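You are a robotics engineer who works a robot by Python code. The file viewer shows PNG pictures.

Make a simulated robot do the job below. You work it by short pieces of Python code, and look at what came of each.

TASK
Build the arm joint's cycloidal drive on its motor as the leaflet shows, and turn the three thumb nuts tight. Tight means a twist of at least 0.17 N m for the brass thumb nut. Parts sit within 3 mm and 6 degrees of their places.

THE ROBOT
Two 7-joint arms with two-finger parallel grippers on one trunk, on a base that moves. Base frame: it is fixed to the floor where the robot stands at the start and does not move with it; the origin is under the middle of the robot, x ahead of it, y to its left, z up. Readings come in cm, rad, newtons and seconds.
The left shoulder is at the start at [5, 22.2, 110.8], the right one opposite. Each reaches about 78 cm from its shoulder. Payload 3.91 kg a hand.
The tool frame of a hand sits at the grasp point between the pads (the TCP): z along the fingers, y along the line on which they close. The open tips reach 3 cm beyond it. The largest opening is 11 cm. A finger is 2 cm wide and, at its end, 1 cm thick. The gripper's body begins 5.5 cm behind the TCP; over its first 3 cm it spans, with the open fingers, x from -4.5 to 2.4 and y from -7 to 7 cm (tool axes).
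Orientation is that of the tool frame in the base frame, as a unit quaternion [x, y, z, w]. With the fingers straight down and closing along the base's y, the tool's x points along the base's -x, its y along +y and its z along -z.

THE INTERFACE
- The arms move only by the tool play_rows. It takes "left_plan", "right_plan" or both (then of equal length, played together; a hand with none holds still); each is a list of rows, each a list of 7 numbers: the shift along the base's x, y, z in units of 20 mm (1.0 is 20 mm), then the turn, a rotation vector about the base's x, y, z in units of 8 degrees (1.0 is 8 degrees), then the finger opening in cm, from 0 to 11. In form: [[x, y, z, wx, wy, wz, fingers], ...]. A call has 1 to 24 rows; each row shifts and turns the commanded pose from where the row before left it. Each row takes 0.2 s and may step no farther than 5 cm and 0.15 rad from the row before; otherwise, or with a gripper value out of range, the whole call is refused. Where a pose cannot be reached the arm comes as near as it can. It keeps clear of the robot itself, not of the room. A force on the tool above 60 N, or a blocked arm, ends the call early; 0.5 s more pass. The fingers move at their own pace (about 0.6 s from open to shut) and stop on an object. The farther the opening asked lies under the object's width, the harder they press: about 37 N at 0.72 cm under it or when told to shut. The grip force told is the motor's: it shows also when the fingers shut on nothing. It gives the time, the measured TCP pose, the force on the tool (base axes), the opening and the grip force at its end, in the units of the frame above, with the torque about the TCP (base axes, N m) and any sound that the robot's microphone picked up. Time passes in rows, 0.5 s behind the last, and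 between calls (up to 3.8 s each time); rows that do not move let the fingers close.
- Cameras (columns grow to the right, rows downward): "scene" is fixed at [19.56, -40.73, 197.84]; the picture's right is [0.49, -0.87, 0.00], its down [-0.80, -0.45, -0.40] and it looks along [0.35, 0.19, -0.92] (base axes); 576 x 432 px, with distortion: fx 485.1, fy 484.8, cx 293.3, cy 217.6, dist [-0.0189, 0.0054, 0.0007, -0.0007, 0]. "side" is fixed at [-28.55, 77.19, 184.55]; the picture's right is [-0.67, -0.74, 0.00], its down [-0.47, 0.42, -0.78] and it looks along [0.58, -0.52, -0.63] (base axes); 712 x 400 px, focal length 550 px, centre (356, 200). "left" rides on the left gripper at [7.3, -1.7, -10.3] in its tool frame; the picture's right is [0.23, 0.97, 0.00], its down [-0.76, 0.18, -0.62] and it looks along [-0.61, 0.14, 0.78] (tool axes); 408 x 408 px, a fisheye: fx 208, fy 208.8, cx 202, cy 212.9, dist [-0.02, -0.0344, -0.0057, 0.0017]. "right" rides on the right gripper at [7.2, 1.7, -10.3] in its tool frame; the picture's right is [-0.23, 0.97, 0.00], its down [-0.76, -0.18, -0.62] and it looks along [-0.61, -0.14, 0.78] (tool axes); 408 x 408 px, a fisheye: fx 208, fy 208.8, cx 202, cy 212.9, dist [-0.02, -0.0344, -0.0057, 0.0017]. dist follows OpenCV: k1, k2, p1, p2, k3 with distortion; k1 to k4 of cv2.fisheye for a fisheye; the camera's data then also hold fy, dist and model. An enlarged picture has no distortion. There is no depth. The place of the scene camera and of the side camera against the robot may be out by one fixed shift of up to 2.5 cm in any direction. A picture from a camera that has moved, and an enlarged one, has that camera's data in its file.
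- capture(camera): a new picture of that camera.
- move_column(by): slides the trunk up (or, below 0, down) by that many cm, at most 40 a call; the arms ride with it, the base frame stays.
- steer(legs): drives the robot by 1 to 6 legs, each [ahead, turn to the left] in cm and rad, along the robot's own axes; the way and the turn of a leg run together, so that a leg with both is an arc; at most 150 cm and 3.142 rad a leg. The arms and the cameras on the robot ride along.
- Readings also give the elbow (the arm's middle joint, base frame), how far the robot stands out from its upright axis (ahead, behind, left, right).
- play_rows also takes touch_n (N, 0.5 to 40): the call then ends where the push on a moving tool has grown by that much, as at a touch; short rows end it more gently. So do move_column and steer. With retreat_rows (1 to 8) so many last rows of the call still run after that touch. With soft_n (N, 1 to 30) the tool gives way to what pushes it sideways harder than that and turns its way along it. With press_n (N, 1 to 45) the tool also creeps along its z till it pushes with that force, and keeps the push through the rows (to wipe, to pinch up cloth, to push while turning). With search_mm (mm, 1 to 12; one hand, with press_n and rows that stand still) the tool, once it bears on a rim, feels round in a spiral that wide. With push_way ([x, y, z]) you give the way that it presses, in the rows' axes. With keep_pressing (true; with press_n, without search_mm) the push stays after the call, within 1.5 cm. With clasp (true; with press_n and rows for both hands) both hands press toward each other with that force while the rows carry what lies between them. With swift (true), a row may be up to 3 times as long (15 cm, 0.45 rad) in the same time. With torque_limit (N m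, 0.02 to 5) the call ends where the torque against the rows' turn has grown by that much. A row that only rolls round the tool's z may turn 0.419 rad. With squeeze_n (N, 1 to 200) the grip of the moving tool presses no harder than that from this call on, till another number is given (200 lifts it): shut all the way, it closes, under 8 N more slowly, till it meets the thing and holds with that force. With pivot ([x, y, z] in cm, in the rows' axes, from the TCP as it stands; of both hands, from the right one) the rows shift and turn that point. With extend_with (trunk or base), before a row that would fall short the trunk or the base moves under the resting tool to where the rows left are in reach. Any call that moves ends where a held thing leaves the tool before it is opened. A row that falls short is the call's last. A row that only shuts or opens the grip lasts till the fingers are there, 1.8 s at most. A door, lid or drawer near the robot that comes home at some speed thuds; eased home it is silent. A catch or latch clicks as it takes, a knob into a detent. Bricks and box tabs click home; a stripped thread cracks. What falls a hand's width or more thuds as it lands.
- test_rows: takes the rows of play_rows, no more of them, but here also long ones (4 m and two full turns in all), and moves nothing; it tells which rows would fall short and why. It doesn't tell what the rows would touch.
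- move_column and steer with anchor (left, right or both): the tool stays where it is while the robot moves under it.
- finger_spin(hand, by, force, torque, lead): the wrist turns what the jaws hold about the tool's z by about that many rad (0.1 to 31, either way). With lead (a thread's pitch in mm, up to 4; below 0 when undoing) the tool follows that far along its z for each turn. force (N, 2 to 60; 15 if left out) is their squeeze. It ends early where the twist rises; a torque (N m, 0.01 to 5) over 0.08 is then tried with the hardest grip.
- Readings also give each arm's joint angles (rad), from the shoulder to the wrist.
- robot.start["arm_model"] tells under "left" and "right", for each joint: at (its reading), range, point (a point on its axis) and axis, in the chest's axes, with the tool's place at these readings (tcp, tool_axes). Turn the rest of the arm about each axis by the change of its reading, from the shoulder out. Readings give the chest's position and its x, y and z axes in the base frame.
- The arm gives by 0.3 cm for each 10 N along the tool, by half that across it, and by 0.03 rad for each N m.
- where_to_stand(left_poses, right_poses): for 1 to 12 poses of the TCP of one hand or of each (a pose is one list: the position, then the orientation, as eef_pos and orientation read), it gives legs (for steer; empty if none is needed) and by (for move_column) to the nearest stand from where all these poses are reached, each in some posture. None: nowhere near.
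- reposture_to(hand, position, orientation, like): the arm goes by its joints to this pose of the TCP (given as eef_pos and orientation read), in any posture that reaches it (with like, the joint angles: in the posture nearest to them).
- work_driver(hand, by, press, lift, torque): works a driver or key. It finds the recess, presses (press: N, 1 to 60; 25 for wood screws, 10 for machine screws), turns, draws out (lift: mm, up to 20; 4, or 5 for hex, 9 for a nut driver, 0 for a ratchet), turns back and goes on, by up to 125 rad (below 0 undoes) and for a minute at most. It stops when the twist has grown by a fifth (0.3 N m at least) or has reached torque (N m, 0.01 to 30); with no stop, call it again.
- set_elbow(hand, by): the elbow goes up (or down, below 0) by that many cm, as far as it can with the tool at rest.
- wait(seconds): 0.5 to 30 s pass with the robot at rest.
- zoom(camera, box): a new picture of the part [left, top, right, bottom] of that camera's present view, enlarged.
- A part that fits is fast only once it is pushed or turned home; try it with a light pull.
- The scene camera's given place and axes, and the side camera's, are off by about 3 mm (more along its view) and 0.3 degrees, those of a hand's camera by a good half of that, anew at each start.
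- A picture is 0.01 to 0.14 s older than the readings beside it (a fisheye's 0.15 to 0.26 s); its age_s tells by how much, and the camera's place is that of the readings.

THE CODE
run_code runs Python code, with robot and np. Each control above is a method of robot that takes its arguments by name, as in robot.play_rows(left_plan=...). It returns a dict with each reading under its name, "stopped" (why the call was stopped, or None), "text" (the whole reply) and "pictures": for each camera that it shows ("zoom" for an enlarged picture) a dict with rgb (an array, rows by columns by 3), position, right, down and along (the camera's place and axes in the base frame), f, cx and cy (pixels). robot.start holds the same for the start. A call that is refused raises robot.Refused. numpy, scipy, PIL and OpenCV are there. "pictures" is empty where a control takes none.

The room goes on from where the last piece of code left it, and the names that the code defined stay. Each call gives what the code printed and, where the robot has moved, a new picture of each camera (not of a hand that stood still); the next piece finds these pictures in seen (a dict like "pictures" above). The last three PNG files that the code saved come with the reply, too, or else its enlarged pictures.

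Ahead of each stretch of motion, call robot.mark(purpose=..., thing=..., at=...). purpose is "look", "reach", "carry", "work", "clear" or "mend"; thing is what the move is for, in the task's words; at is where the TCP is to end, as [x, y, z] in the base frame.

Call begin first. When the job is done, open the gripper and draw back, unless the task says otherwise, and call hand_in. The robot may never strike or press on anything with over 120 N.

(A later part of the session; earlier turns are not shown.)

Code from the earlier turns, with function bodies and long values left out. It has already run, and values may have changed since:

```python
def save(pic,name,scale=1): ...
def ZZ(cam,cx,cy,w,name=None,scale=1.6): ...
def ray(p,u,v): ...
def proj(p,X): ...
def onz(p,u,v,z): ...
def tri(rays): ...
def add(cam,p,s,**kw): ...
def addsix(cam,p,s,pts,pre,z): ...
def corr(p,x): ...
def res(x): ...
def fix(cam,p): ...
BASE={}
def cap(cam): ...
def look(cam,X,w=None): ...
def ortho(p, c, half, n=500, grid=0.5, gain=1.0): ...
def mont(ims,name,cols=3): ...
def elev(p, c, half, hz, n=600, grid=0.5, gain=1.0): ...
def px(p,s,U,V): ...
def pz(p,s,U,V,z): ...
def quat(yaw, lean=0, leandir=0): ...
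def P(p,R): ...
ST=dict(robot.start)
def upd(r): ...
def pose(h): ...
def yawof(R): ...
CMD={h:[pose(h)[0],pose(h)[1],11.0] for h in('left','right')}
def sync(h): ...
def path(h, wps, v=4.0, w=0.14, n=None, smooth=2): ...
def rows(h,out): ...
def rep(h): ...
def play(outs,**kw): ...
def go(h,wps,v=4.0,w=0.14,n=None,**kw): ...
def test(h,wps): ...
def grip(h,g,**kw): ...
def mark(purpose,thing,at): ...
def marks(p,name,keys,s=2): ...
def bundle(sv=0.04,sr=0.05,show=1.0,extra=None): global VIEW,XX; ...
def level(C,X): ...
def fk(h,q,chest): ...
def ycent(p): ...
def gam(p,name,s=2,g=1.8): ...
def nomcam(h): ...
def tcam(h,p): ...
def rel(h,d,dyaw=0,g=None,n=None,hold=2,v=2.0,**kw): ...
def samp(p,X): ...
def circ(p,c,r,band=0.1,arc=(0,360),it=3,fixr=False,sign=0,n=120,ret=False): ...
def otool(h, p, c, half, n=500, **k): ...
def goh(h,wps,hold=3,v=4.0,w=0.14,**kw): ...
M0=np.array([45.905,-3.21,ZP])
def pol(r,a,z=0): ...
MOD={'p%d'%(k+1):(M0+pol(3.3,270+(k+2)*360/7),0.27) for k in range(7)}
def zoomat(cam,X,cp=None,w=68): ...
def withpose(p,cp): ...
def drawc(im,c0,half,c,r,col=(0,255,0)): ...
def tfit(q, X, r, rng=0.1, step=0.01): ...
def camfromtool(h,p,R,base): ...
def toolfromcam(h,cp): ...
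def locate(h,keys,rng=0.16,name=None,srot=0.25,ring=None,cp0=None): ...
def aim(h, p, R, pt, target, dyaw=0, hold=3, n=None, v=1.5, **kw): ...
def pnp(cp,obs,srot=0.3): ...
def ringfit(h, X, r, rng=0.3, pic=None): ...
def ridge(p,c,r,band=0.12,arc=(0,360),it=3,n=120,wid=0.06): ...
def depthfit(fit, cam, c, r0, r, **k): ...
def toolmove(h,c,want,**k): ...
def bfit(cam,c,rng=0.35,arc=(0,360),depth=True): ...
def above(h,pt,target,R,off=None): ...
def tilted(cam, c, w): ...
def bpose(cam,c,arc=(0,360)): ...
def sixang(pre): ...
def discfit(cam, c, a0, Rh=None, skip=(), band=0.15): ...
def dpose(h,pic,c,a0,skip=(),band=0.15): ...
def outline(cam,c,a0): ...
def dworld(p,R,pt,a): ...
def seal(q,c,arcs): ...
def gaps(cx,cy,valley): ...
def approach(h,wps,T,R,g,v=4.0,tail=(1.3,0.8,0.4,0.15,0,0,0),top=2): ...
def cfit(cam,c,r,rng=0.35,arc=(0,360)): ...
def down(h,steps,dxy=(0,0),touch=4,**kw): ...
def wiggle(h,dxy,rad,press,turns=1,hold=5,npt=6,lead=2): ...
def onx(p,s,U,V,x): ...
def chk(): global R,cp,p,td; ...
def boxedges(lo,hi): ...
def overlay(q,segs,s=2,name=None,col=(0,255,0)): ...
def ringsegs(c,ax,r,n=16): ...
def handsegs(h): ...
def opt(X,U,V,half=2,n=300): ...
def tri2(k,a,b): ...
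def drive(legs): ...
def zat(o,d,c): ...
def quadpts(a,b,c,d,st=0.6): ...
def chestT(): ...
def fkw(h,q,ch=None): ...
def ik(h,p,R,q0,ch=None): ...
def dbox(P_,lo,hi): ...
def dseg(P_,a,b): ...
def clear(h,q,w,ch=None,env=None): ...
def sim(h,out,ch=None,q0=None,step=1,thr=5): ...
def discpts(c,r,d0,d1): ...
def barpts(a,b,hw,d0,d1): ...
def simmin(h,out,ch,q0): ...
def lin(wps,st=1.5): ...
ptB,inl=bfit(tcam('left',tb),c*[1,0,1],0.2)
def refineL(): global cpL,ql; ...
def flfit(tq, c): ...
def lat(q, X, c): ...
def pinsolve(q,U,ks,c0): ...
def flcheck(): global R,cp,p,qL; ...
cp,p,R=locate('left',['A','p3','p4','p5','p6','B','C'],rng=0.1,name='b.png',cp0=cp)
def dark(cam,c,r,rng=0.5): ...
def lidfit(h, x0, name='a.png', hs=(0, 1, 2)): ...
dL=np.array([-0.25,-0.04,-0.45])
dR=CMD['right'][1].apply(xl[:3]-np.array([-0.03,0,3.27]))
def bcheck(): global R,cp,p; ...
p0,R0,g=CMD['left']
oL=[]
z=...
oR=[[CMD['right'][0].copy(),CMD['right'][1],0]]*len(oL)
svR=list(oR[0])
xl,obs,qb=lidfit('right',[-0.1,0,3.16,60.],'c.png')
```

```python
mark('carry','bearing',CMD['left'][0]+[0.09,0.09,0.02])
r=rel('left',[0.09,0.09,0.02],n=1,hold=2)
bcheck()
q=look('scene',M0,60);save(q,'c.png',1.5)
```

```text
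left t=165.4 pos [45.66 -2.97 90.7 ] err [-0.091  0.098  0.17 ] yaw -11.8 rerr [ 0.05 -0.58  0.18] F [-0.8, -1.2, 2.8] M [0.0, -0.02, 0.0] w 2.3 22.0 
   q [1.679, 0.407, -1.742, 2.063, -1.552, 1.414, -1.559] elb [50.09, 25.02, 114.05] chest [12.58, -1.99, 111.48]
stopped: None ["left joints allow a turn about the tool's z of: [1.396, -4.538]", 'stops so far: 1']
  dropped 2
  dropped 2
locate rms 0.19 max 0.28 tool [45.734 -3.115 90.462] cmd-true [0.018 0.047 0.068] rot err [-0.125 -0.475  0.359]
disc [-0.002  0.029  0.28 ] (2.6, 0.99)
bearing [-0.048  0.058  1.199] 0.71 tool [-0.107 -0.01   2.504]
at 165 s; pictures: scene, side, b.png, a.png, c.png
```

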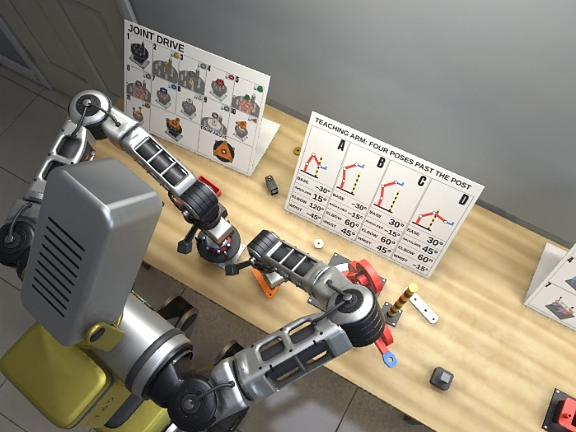

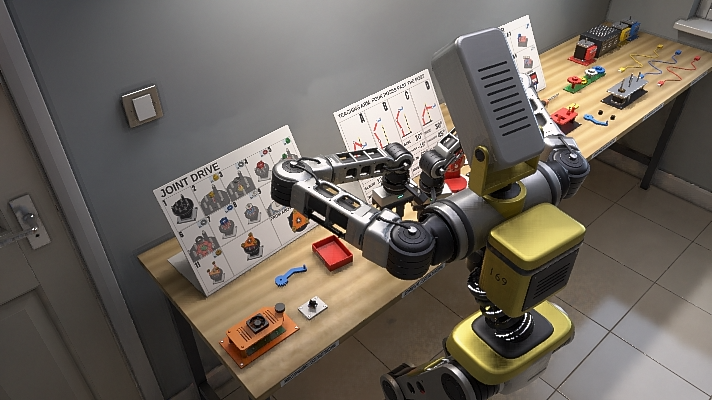

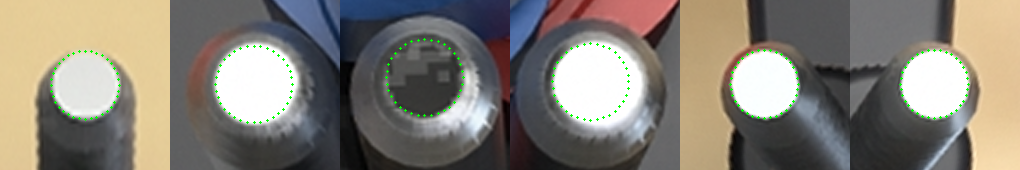

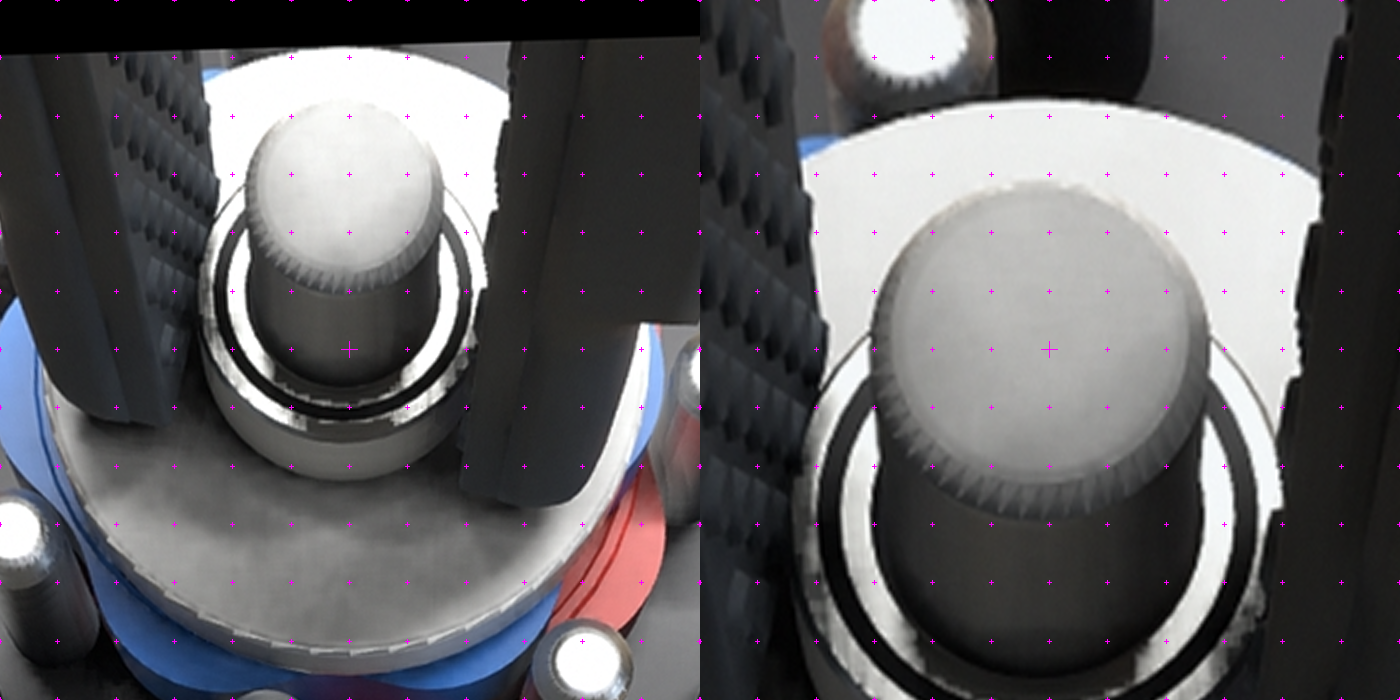

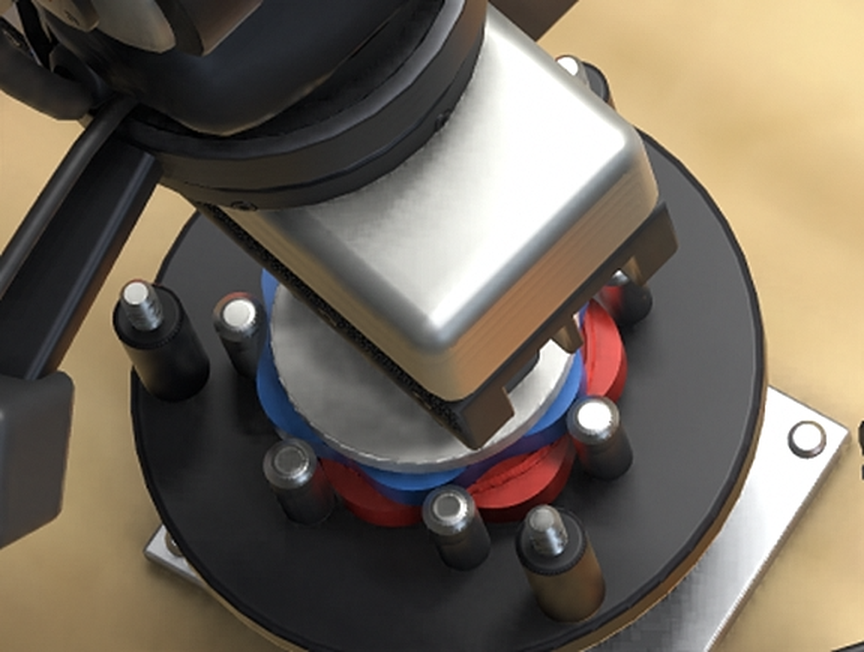

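```python
for k in 'ABC': d=MOD[k][0]-M0;print(k,d,np.hypot(*d[:2]),np.degrees(np.arctan2(d[1],d[0])),MOD[k][1])
SC=np.mean([MOD[k][0] for k in 'ABC'],0);print(SC-M0)
ptL=xl[:3].copy()
pL=CMD['left'][0].copy();RL=CMD['left'][1]
oL=[[pL,RL,3.3],[pL+[0,0,0.5],RL,3.3]]
sv=CMD['left'];CMD['left']=oL[-1]
oL+=path('left',[(pL+[0,0,3.4],RL,3.3),([45,8,94],RL,3.3),([44,17.5,91],RL,3.3)]);CMD['left']=sv
R0=quat(0);TR=above('right',ptL,np.r_[SC[:2],M0[2]+2.8],R0,off=np.array([0.05,0.1,0.1]));pR=CMD['right'][0].copy()
oR=[[pR+[0,0,0.4],CMD['right'][1],0]]
sv=CMD['right'];CMD['right']=oR[-1]
oR+=approach('right',[(pR+[0,0,3],quat(-27),0),(pR+[0,1.0,10.5],quat(-12),0),([45.9,-12.5,94.6],quat(-4),0)],TR,R0,0,top=1.7,tail=(1.1,0.6,0.25,0,0,0,0));CMD['right']=sv
oR=[CMD['right']]*2+oR
N=max(len(oL),len(oR));oL+=[oL[-1]]*(N-len(oL))
for a,b in zip(oL,oR): print(a[0].round(1),b[0].round(1),round(yawof(b[1])),round(float(np.linalg.norm((a[0]-b[0])[:2])),1))
```

```text
A [4.7  0.   1.65] 4.700000000000003 0.0 0.2
B [-2.35  4.07  1.65] 4.700000000000001 120.00000000000001 0.2
C [-2.35 -4.07  1.65] 4.7 -120.00000000000001 0.2
[0.   0.   1.65]
[45.8 -3.1 90.5] [ 46.1 -17.8  81.8] -29 14.8
[45.8 -3.1 91. ] [ 46.1 -17.8  81.8] -29 14.8
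[45.7 -2.6 92.5] [ 46.1 -17.8  82.2] -29 15.3
[45.6 -0.8 93.6] [ 46.1 -17.7  84.2] -28 16.9
[45.4  2.1 93.9] [ 46.1 -17.5  87.1] -22 19.5
[45.2  5.2 93.9] [ 46.  -16.8  90.1] -16 22.0
[44.9  8.4 93.7] [ 46.  -15.3  92.6] -10 23.7
[44.6 11.4 92.9] [ 45.9 -12.7  94. ] -5 24.2
[44.3 14.2 92. ] [45.9 -9.6 94.5] -3 23.9
[44.1 16.3 91.4] [45.9 -6.6 94.5] -1 23.0
[44.  17.5 91. ] [45.9 -4.4 94.5] 0 22.0
[44.  17.5 91. ] [45.9 -3.1 94.5] 0 20.7
[44.  17.5 91. ] [45.9 -3.1 93.9] 0 20.7
[44.  17.5 91. ] [45.9 -3.1 93.4] 0 20.7
[44.  17.5 91. ] [45.9 -3.1 93.1] 0 20.7
[44.  17.5 91. ] [45.9 -3.1 92.8] 0 20.7
[44.  17.5 91. ] [45.9 -3.1 92.8] 0 20.7
[44.  17.5 91. ] [45.9 -3.1 92.8] 0 20.7
[44.  17.5 91. ] [45.9 -3.1 92.8] 0 20.7
at 165 s; pictures: none, as the robot has not moved
```

```python
mark('clear','bearing',pL)
play({'left':oL[:1]})
mark('carry','lid',TR)
r=play({'left':oL[1:],'right':oR[1:]})
xl,obs,qb=lidfit('right',[-0.1,0,3.16,60.],'c.png')
ZZ('right',204,165,170,'a.png',2.5)
q=look('left',M0+[0,0,1.5],80);save(q,'b.png',2)
```

```text
left t=166.0 pos [45.74 -2.99 90.56] err [-0.011  0.078  0.03 ] yaw -11.8 rerr [ 0.07 -0.47  0.18] F [0.2, 0.2, -0.1] M [0.0, 0.01, 0.0] w 3.29 0.2 
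   q [1.676, 0.407, -1.744, 2.065, -1.553, 1.412, -1.557] elb [49.7, 24.81, 113.87] chest [12.6, -1.99, 111.47]
stopped: None ["left joints allow a turn about the tool's z of: [1.396, -4.538]", 'stops so far: 1']
left t=169.7 pos [44.18 17.55 91.12] err [0.18 0.05 0.12] yaw -11.8 rerr [ 0.05 -0.58  0.18] F [-0.2, -1.1, -0.4] M [0.03, 0.02, 0.01] w 3.29 0.1 
   q [1.698, 1.25, -1.784, 2.452, -1.623, 1.48, -2.005] elb [35.34, 45.08, 112.89] chest [12.53, -2.02, 111.78]
right t=169.7 pos [45.79 -3.27 92.73] err [-0.065 -0.16  -0.076] yaw -0.2 rerr [-0.11  0.11 -0.23] F [-1.0, 0.3, -0.2] M [0.01, 0.01, 0.0] w 3.31 20.5 
   q [1.934, 0.106, -1.908, 1.866, -1.288, 1.197, -1.637] elb [42.07, -29.91, 121.66] chest [12.53, -2.02, 111.78]
stopped: None ["left joints allow a turn about the tool's z of: [0.873, -4.887]", "right joints allow a turn about the tool's z of: [4.712, -1.396]", 'stops so far: 1']
0 [2.243 4.067 3.16 ] 0.3407 1.0
1 [-4.822  0.002  3.16 ] 0.3376 0.88
2 [ 2.246 -4.075  3.16 ] 0.3383 0.97
lid [-0.103 -0.001  3.147 59.984] res [ 0.3 -0.1 -0.3 -0.3 -0.   0.3]
bore (array([-0.177, -0.025,  2.147]), 1.2682, 0.88) boss (array([-0.167, -0.029,  2.147]), 1.6804, 0.66)
at 170 s; pictures: scene, right, left, side, c.png, a.png, b.png
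```

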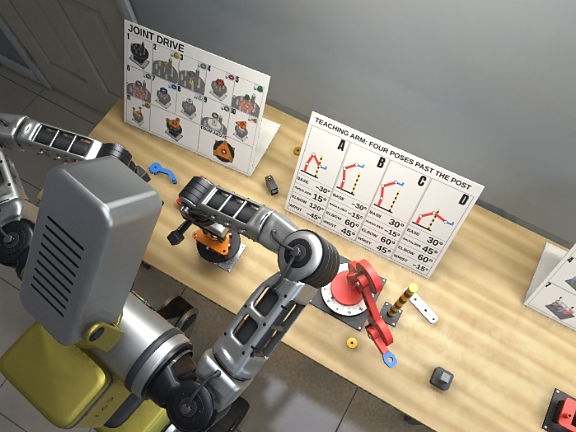

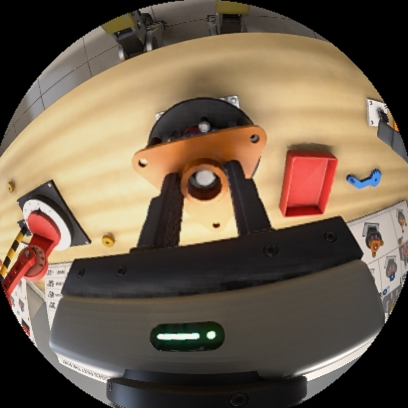

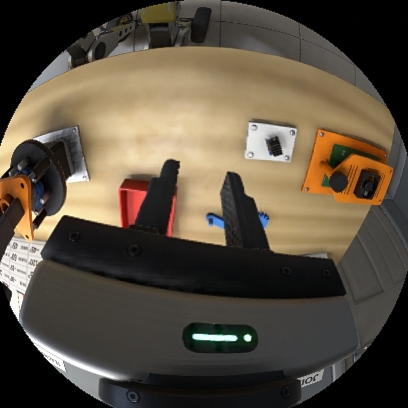

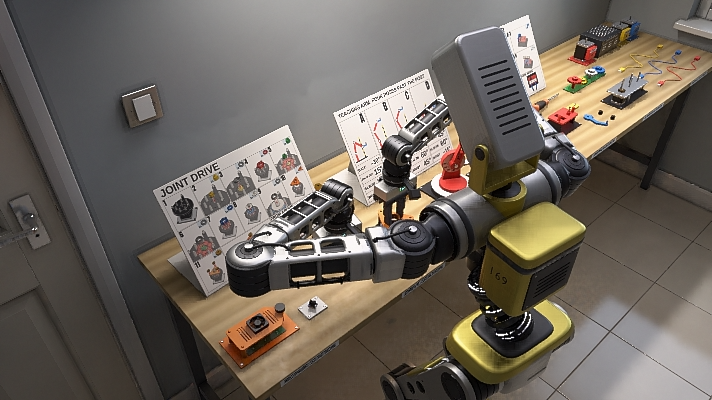

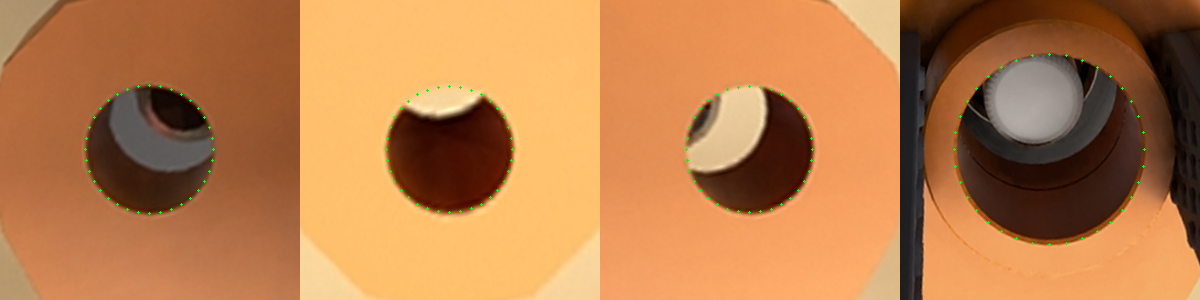

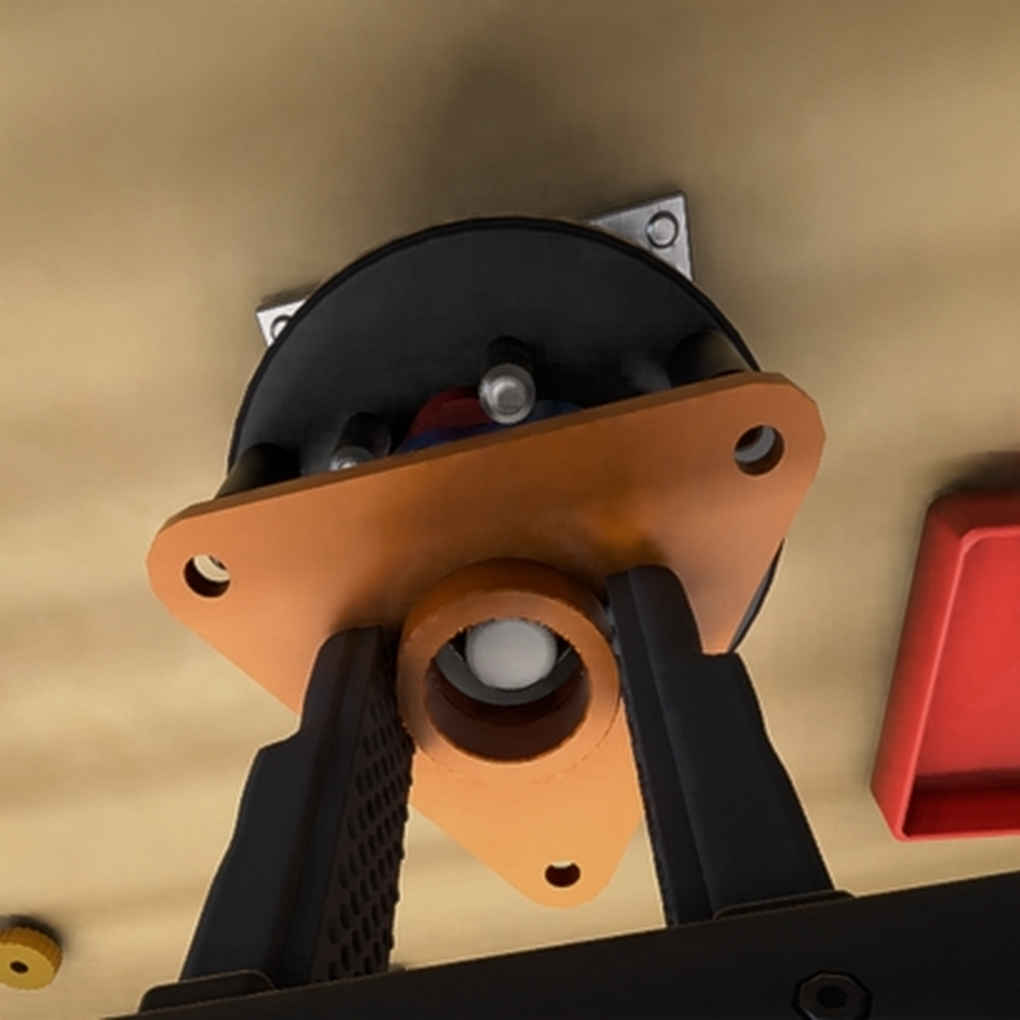

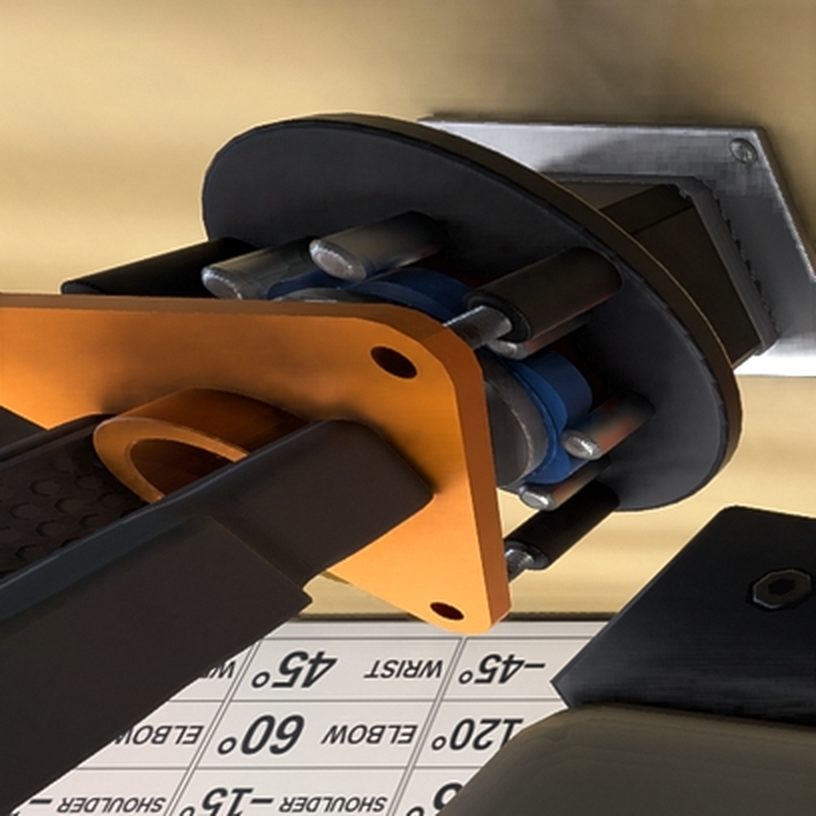

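```python
def lidview(zs,name='a.png'):
    # zs: tool z of stud tops
    cap('right');base=tcam('right',BASE['right']);ims=[];Q={}
    for k,nm in((0,'B'),(2,'C'),(1,'A')):
        X=ptL+pol(4.7,59.98+120*k);X[2]=zs;u,v=proj(base,X)[0];q=tcam('right',ZZ('right',u,v,68));Q[nm]=(q,X)
        im=ortho(q,X,0.7,460,grid=0.1,gain=1.8);ims.append(drawc(drawc(im,X,0.7,X,0.2),X,0.7,X,0.29))
    X=ptL.copy();X[2]=zs-0.72;u,v=proj(base,X)[0];q=tcam('right',ZZ('right',u,v,68));Q['S']=(q,X)
    ims.append(drawc(ortho(q,X,1.2,460,grid=0.2,gain=1.3),X,1.2,X,0.62))
    X=ptL+pol(3.3,180-167.14);X[2]=zs+1.65;u,v=proj(base,X)[0];q=tcam('right',ZZ('right',u,v,68));Q['p4']=(q,X)
    ims.append(drawc(ortho(q,X,0.7,460,grid=0.1,gain=1.5),X,0.7,X,MOD['p4'][1]))
    X=ptL.copy();X[2]=zs+1.65+2.1;q=tcam('right',ZZ('right',204,135,120));Q['rim']=(q,X)
    ims.append(drawc(ortho(q,X,6,460,grid=0,gain=2),X,6,X,5.6))
    mont(ims,name,3);return Q
Q=lidview(3.147+1.1)
q,X=Q['S'];print('shaft',circ(q,X,0.62,0.1),X)
q,X=Q['rim'];print('rim',circ(q,X,5.6,0.2,arc=(-45,45)),circ(q,X,5.6,0.2,arc=(-45,45),fixr=True))
q=look('scene',M0+[0,0,2],60);mont([ortho(q,M0+[0,0,2.85],6,900,grid=0)],'b.png')
```

```text
shaft (array([-0.228, -0.043,  3.527]), 0.6543, 0.82) [-0.1   -0.     3.527]
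rim (array([-0.168,  0.016,  7.997]), 5.4654, 0.97) (array([-0.311,  0.013,  7.997]), 5.6, 0.82)
at 170 s; pictures: a.png, b.png
```

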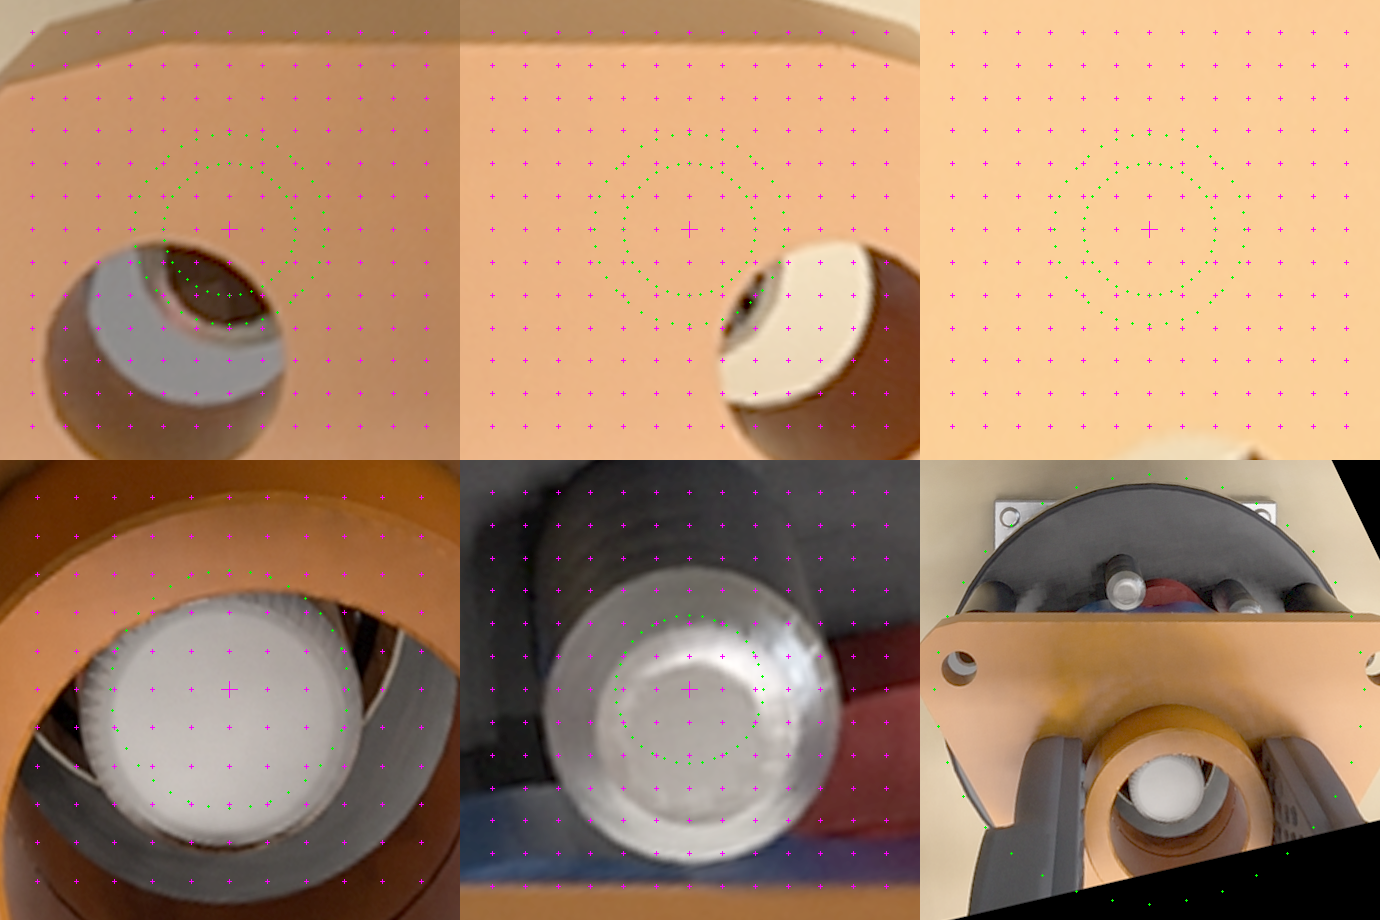

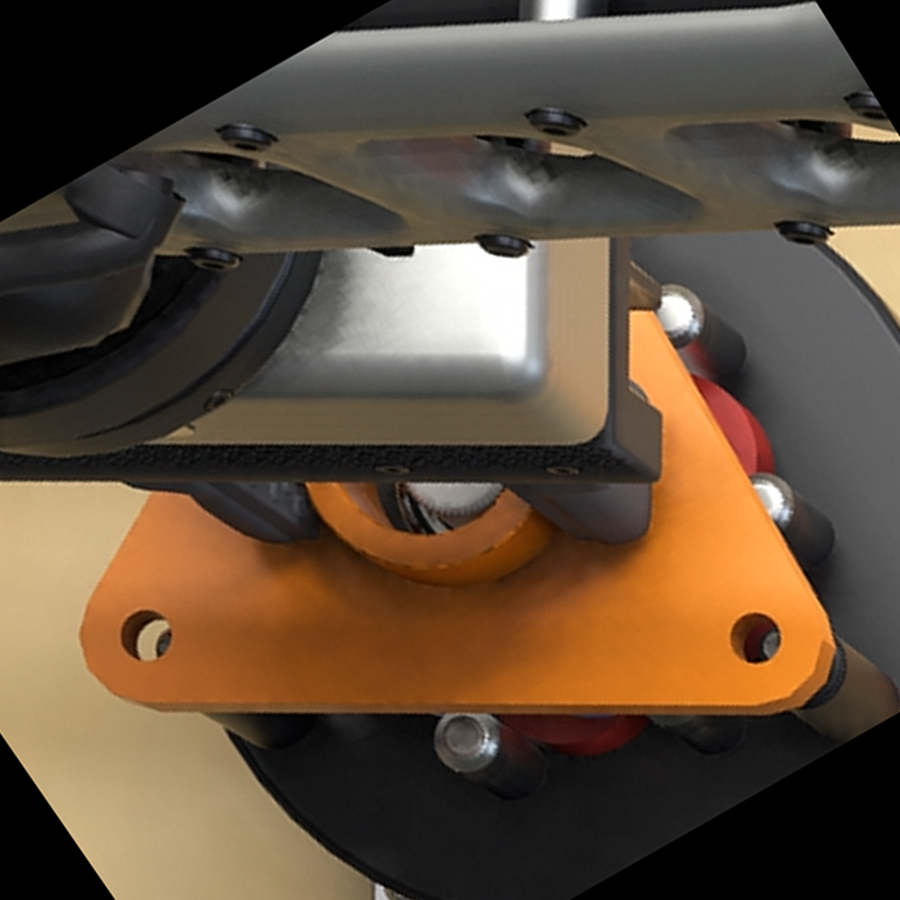

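```python
mark('carry','lid',CMD['right'][0]+[0.11,-0.01,-0.3])
r=rel('right',[0.11,-0.01,-0.3],0.25,n=2,hold=2)
Q=lidview(3.147+0.77)
q,X=Q['S'];print('shaft',circ(q,X,0.62,0.1),X)
q=look('scene',M0+[0,0,2],60);mont([ortho(q,M0+[0,0,2.5],6,900,grid=0)],'b.png')
for k in 'BC':
    c=dark(q,MOD[k][0]+[0,0,0.85],0.338,0.3);print(k,c[0]-MOD[k][0],c[1:])
```

```text
right t=170.6 pos [45.74 -3.15 92.39] err [-0.225 -0.03  -0.116] yaw 0.3 rerr [-0.    0.11  0.09] F [0.2, -0.2, -1.3] M [-0.01, -0.01, -0.04] w 3.31 20.7 
   q [1.927, 0.105, -1.913, 1.866, -1.297, 1.192, -1.642] elb [42.2, -29.91, 121.49] chest [12.53, -2.02, 111.78]
stopped: None ["right joints allow a turn about the tool's z of: [4.712, -1.396]", 'stops so far: 1']
shaft (array([-0.142,  0.022,  3.197]), 0.7075, 0.62) [-0.1   -0.     3.197]
B [-0.164 -0.039  0.85 ] (0.3374, 0.98)
C [-0.128 -0.024  0.85 ] (0.3374, 1.0)
at 171 s; pictures: scene, right, side, a.png, b.png
```

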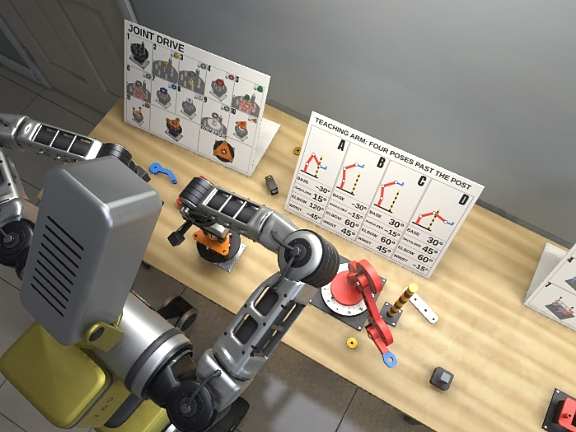

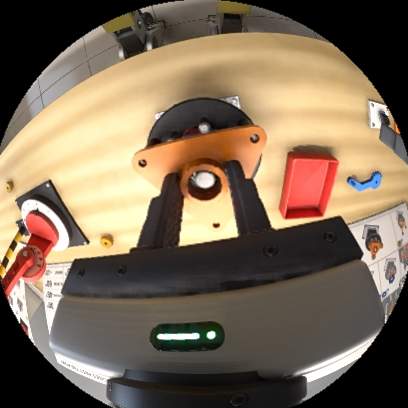

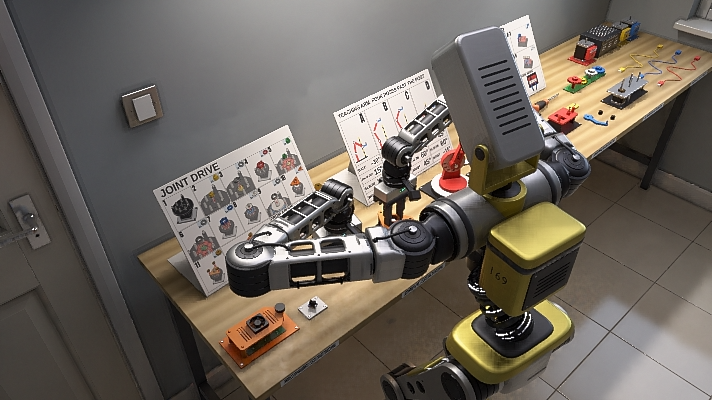

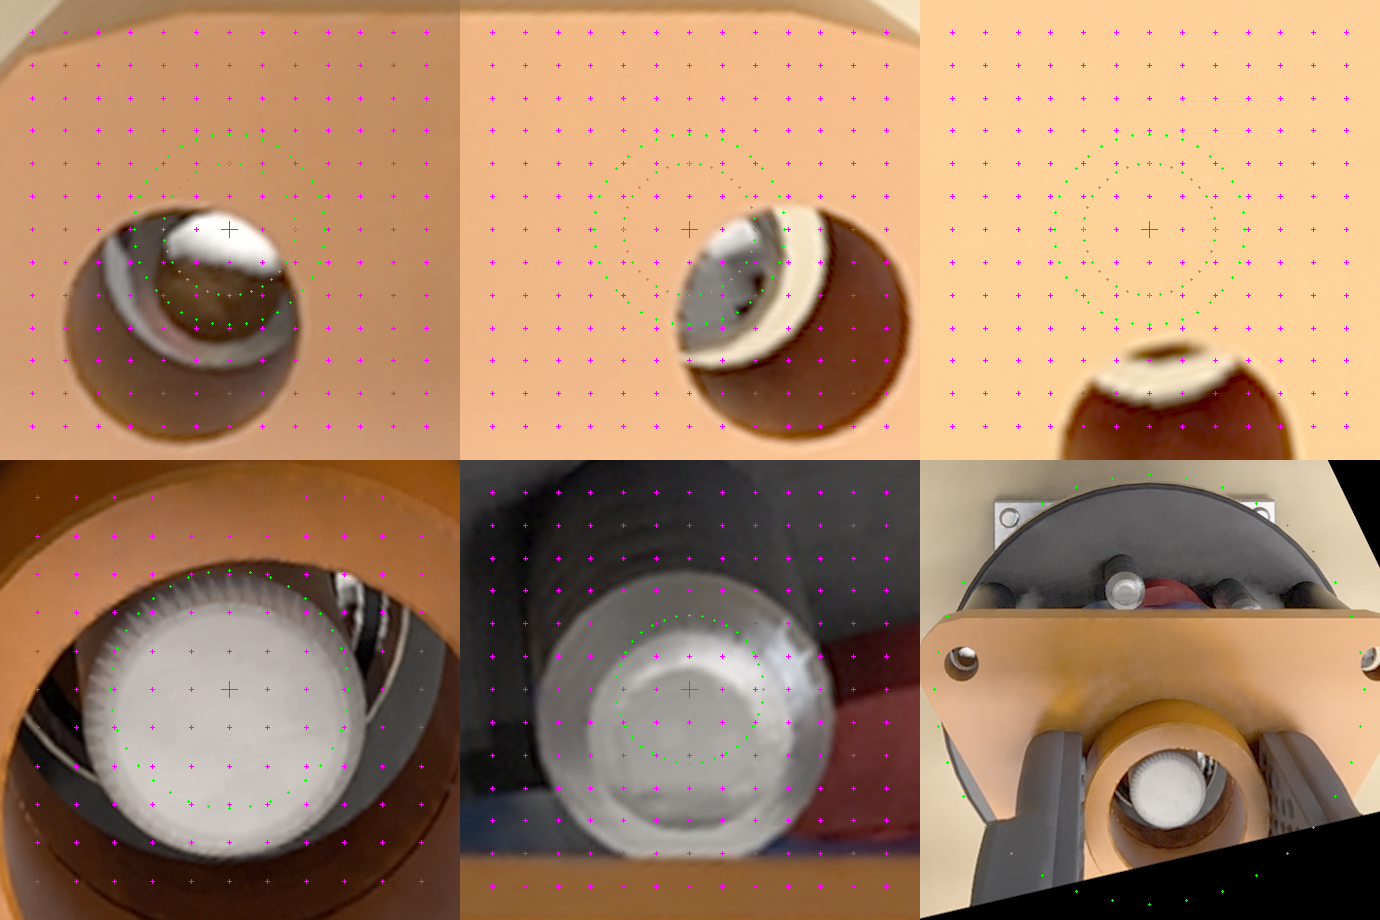

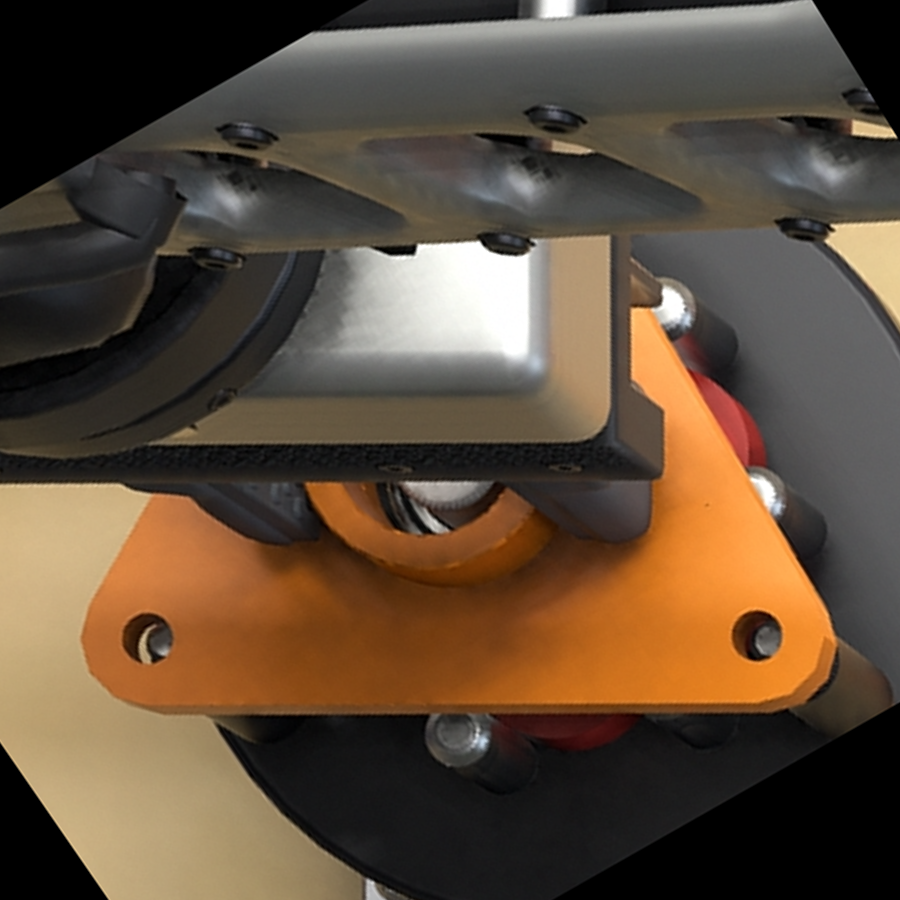

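```python
r=rel('right',[0.14,0.0,-0.05],-0.08,n=1,hold=2)
Q=lidview(3.147+0.70)
q=look('scene',M0+[0,0,2],60);mont([ortho(q,M0+[0,0,2.42],6,900,grid=0)],'b.png')
for k in 'BC':
    c=dark(q,MOD[k][0]+[0,0,0.77],0.338,0.3);print(k,c[0]-MOD[k][0],c[1:])
```

```text
right t=171.3 pos [45.97 -3.17 92.33] err [-0.135 -0.05  -0.126] yaw 0.3 rerr [-0.    0.11  0.17] F [-0.3, 0.1, -0.8] M [0.04, -0.03, -0.01] w 3.31 20.8 
   q [1.923, 0.103, -1.913, 1.857, -1.297, 1.196, -1.649] elb [42.15, -30.17, 121.42] chest [12.53, -2.02, 111.78]
stopped: None ["right joints allow a turn about the tool's z of: [4.712, -1.396]", 'stops so far: 1']
B [ 0.088 -0.008  0.77 ] (0.3372, 0.97)
C [0.116 0.003 0.77 ] (0.3376, 1.0)
at 171 s; pictures: scene, side, a.png, b.png
```

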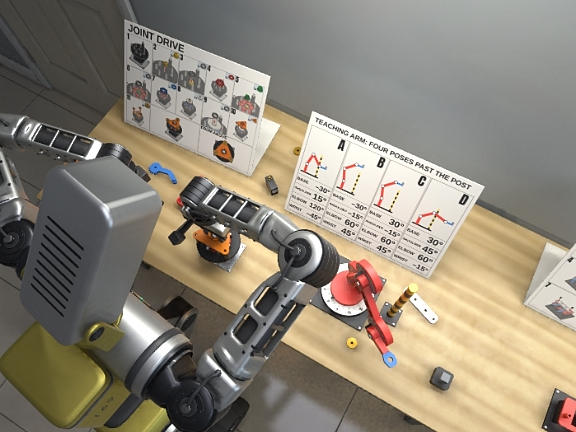

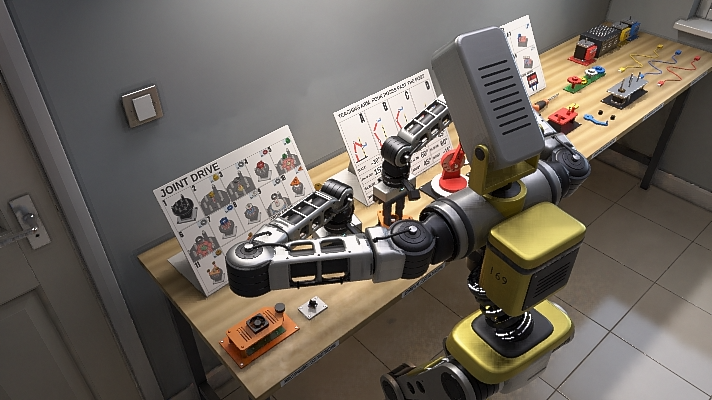

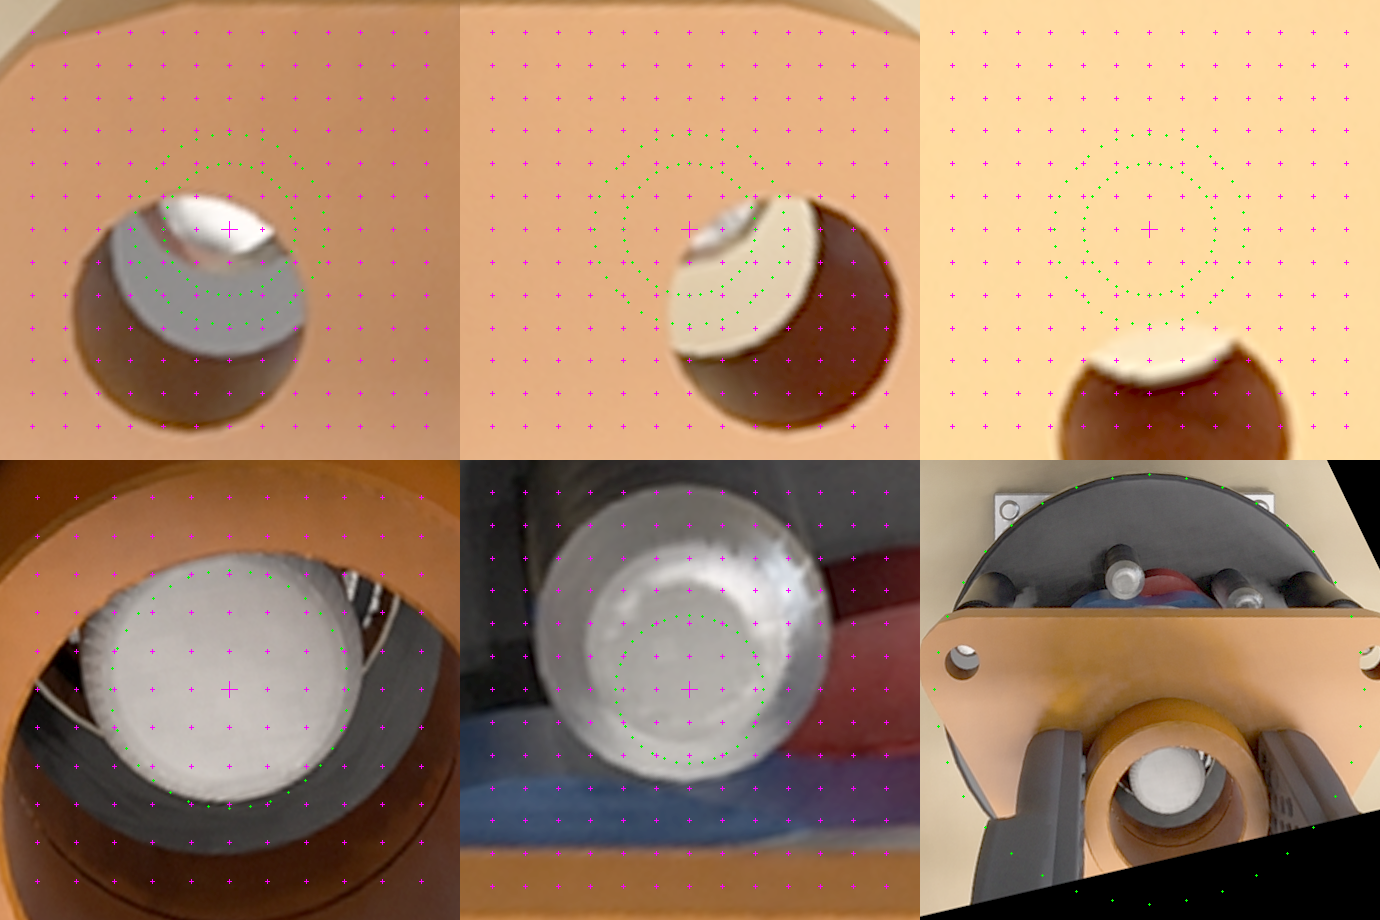

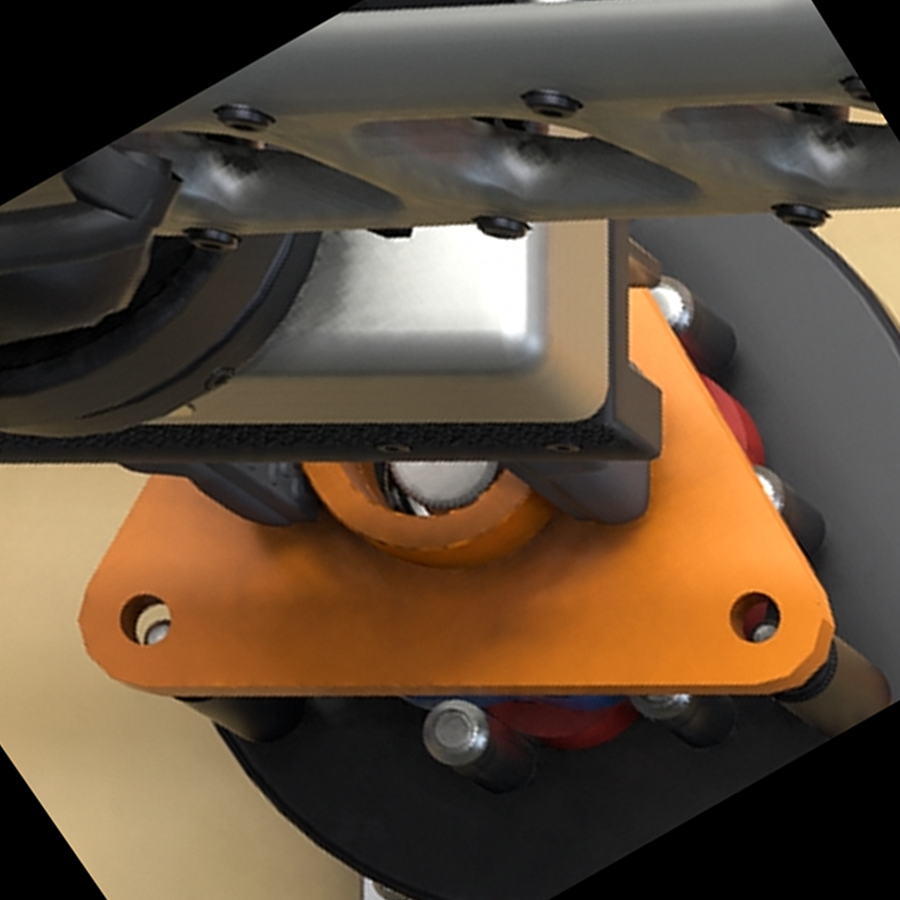

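```python
mark('carry','lid',CMD['right'][0]+[-0.13,0,-1.2])
r=down('right',[0.0,0.03,0.05,0.08,0.1,0.12,0.15,0.15,0.15,0.15,0.12,0.1,0.08,0.05,0,0],dxy=(-0.13,0.0),touch=4)
def lidscene(dz,name='b.png'):
    q=look('scene',M0+[0,0,2],60);mont([ortho(q,M0+[0,0,dz],6,900,grid=0)],name)
    for k in 'BC':
        c=dark(q,np.r_[MOD[k][0][:2],M0[2]+dz],0.338,0.3);print(k,c[0]-MOD[k][0],c[1:])
dz=2.42-(92.33-ST['right_eef_pos'][2]) if 'right_eef_pos' in ST else None
print(dz,[k for k in ST if 'right' in k])
ZZ('right',204,165,170,'a.png',2.5)
q=look('left',M0+[0,0,1.5],80);save(q,'c.png',2)
```

```text
right t=174.4 pos [45.9  -3.12 91.23] err [-0.075 -0.     0.104] yaw 0.1 rerr [-0.23  0.23 -0.06] F [-0.1, -0.4, 0.5] M [-0.03, -0.02, -0.01] w 3.31 20.3 
   q [1.904, 0.093, -1.93, 1.855, -1.318, 1.18, -1.637] elb [42.39, -29.48, 120.89] chest [12.53, -2.02, 111.78]
stopped: stopped in row 13 (right hand): the force on the tool changed by as much as was asked; the commanded pose now lies on the row's line, as far along as the tool got ["right joints allow a turn about the tool's z of: [4.887, -1.396]", 'stops so far: 1', "stopped in row 13 (right hand): the force on the tool changed by as much as was asked; the commanded pose now lies on the row's line, as far along as the tool got"]
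1.3200000000000056 ['right_eef_pos', 'right_orientation', 'right_force', 'right_moment', 'right_gripper_width', 'right_finger_force', 'right_joint angles', 'right_elbow', 'right_mean force', "right joints allow a turn about the tool's z of", 'stopped in row 5 (right hand)', 'stopped in row 11 (right hand)', 'stopped in row 6 (right hand)', 'stopped in row 10 (right hand)', 'stopped in row 13 (right hand)']
at 174 s; pictures: scene, right, side, a.png, c.png
```

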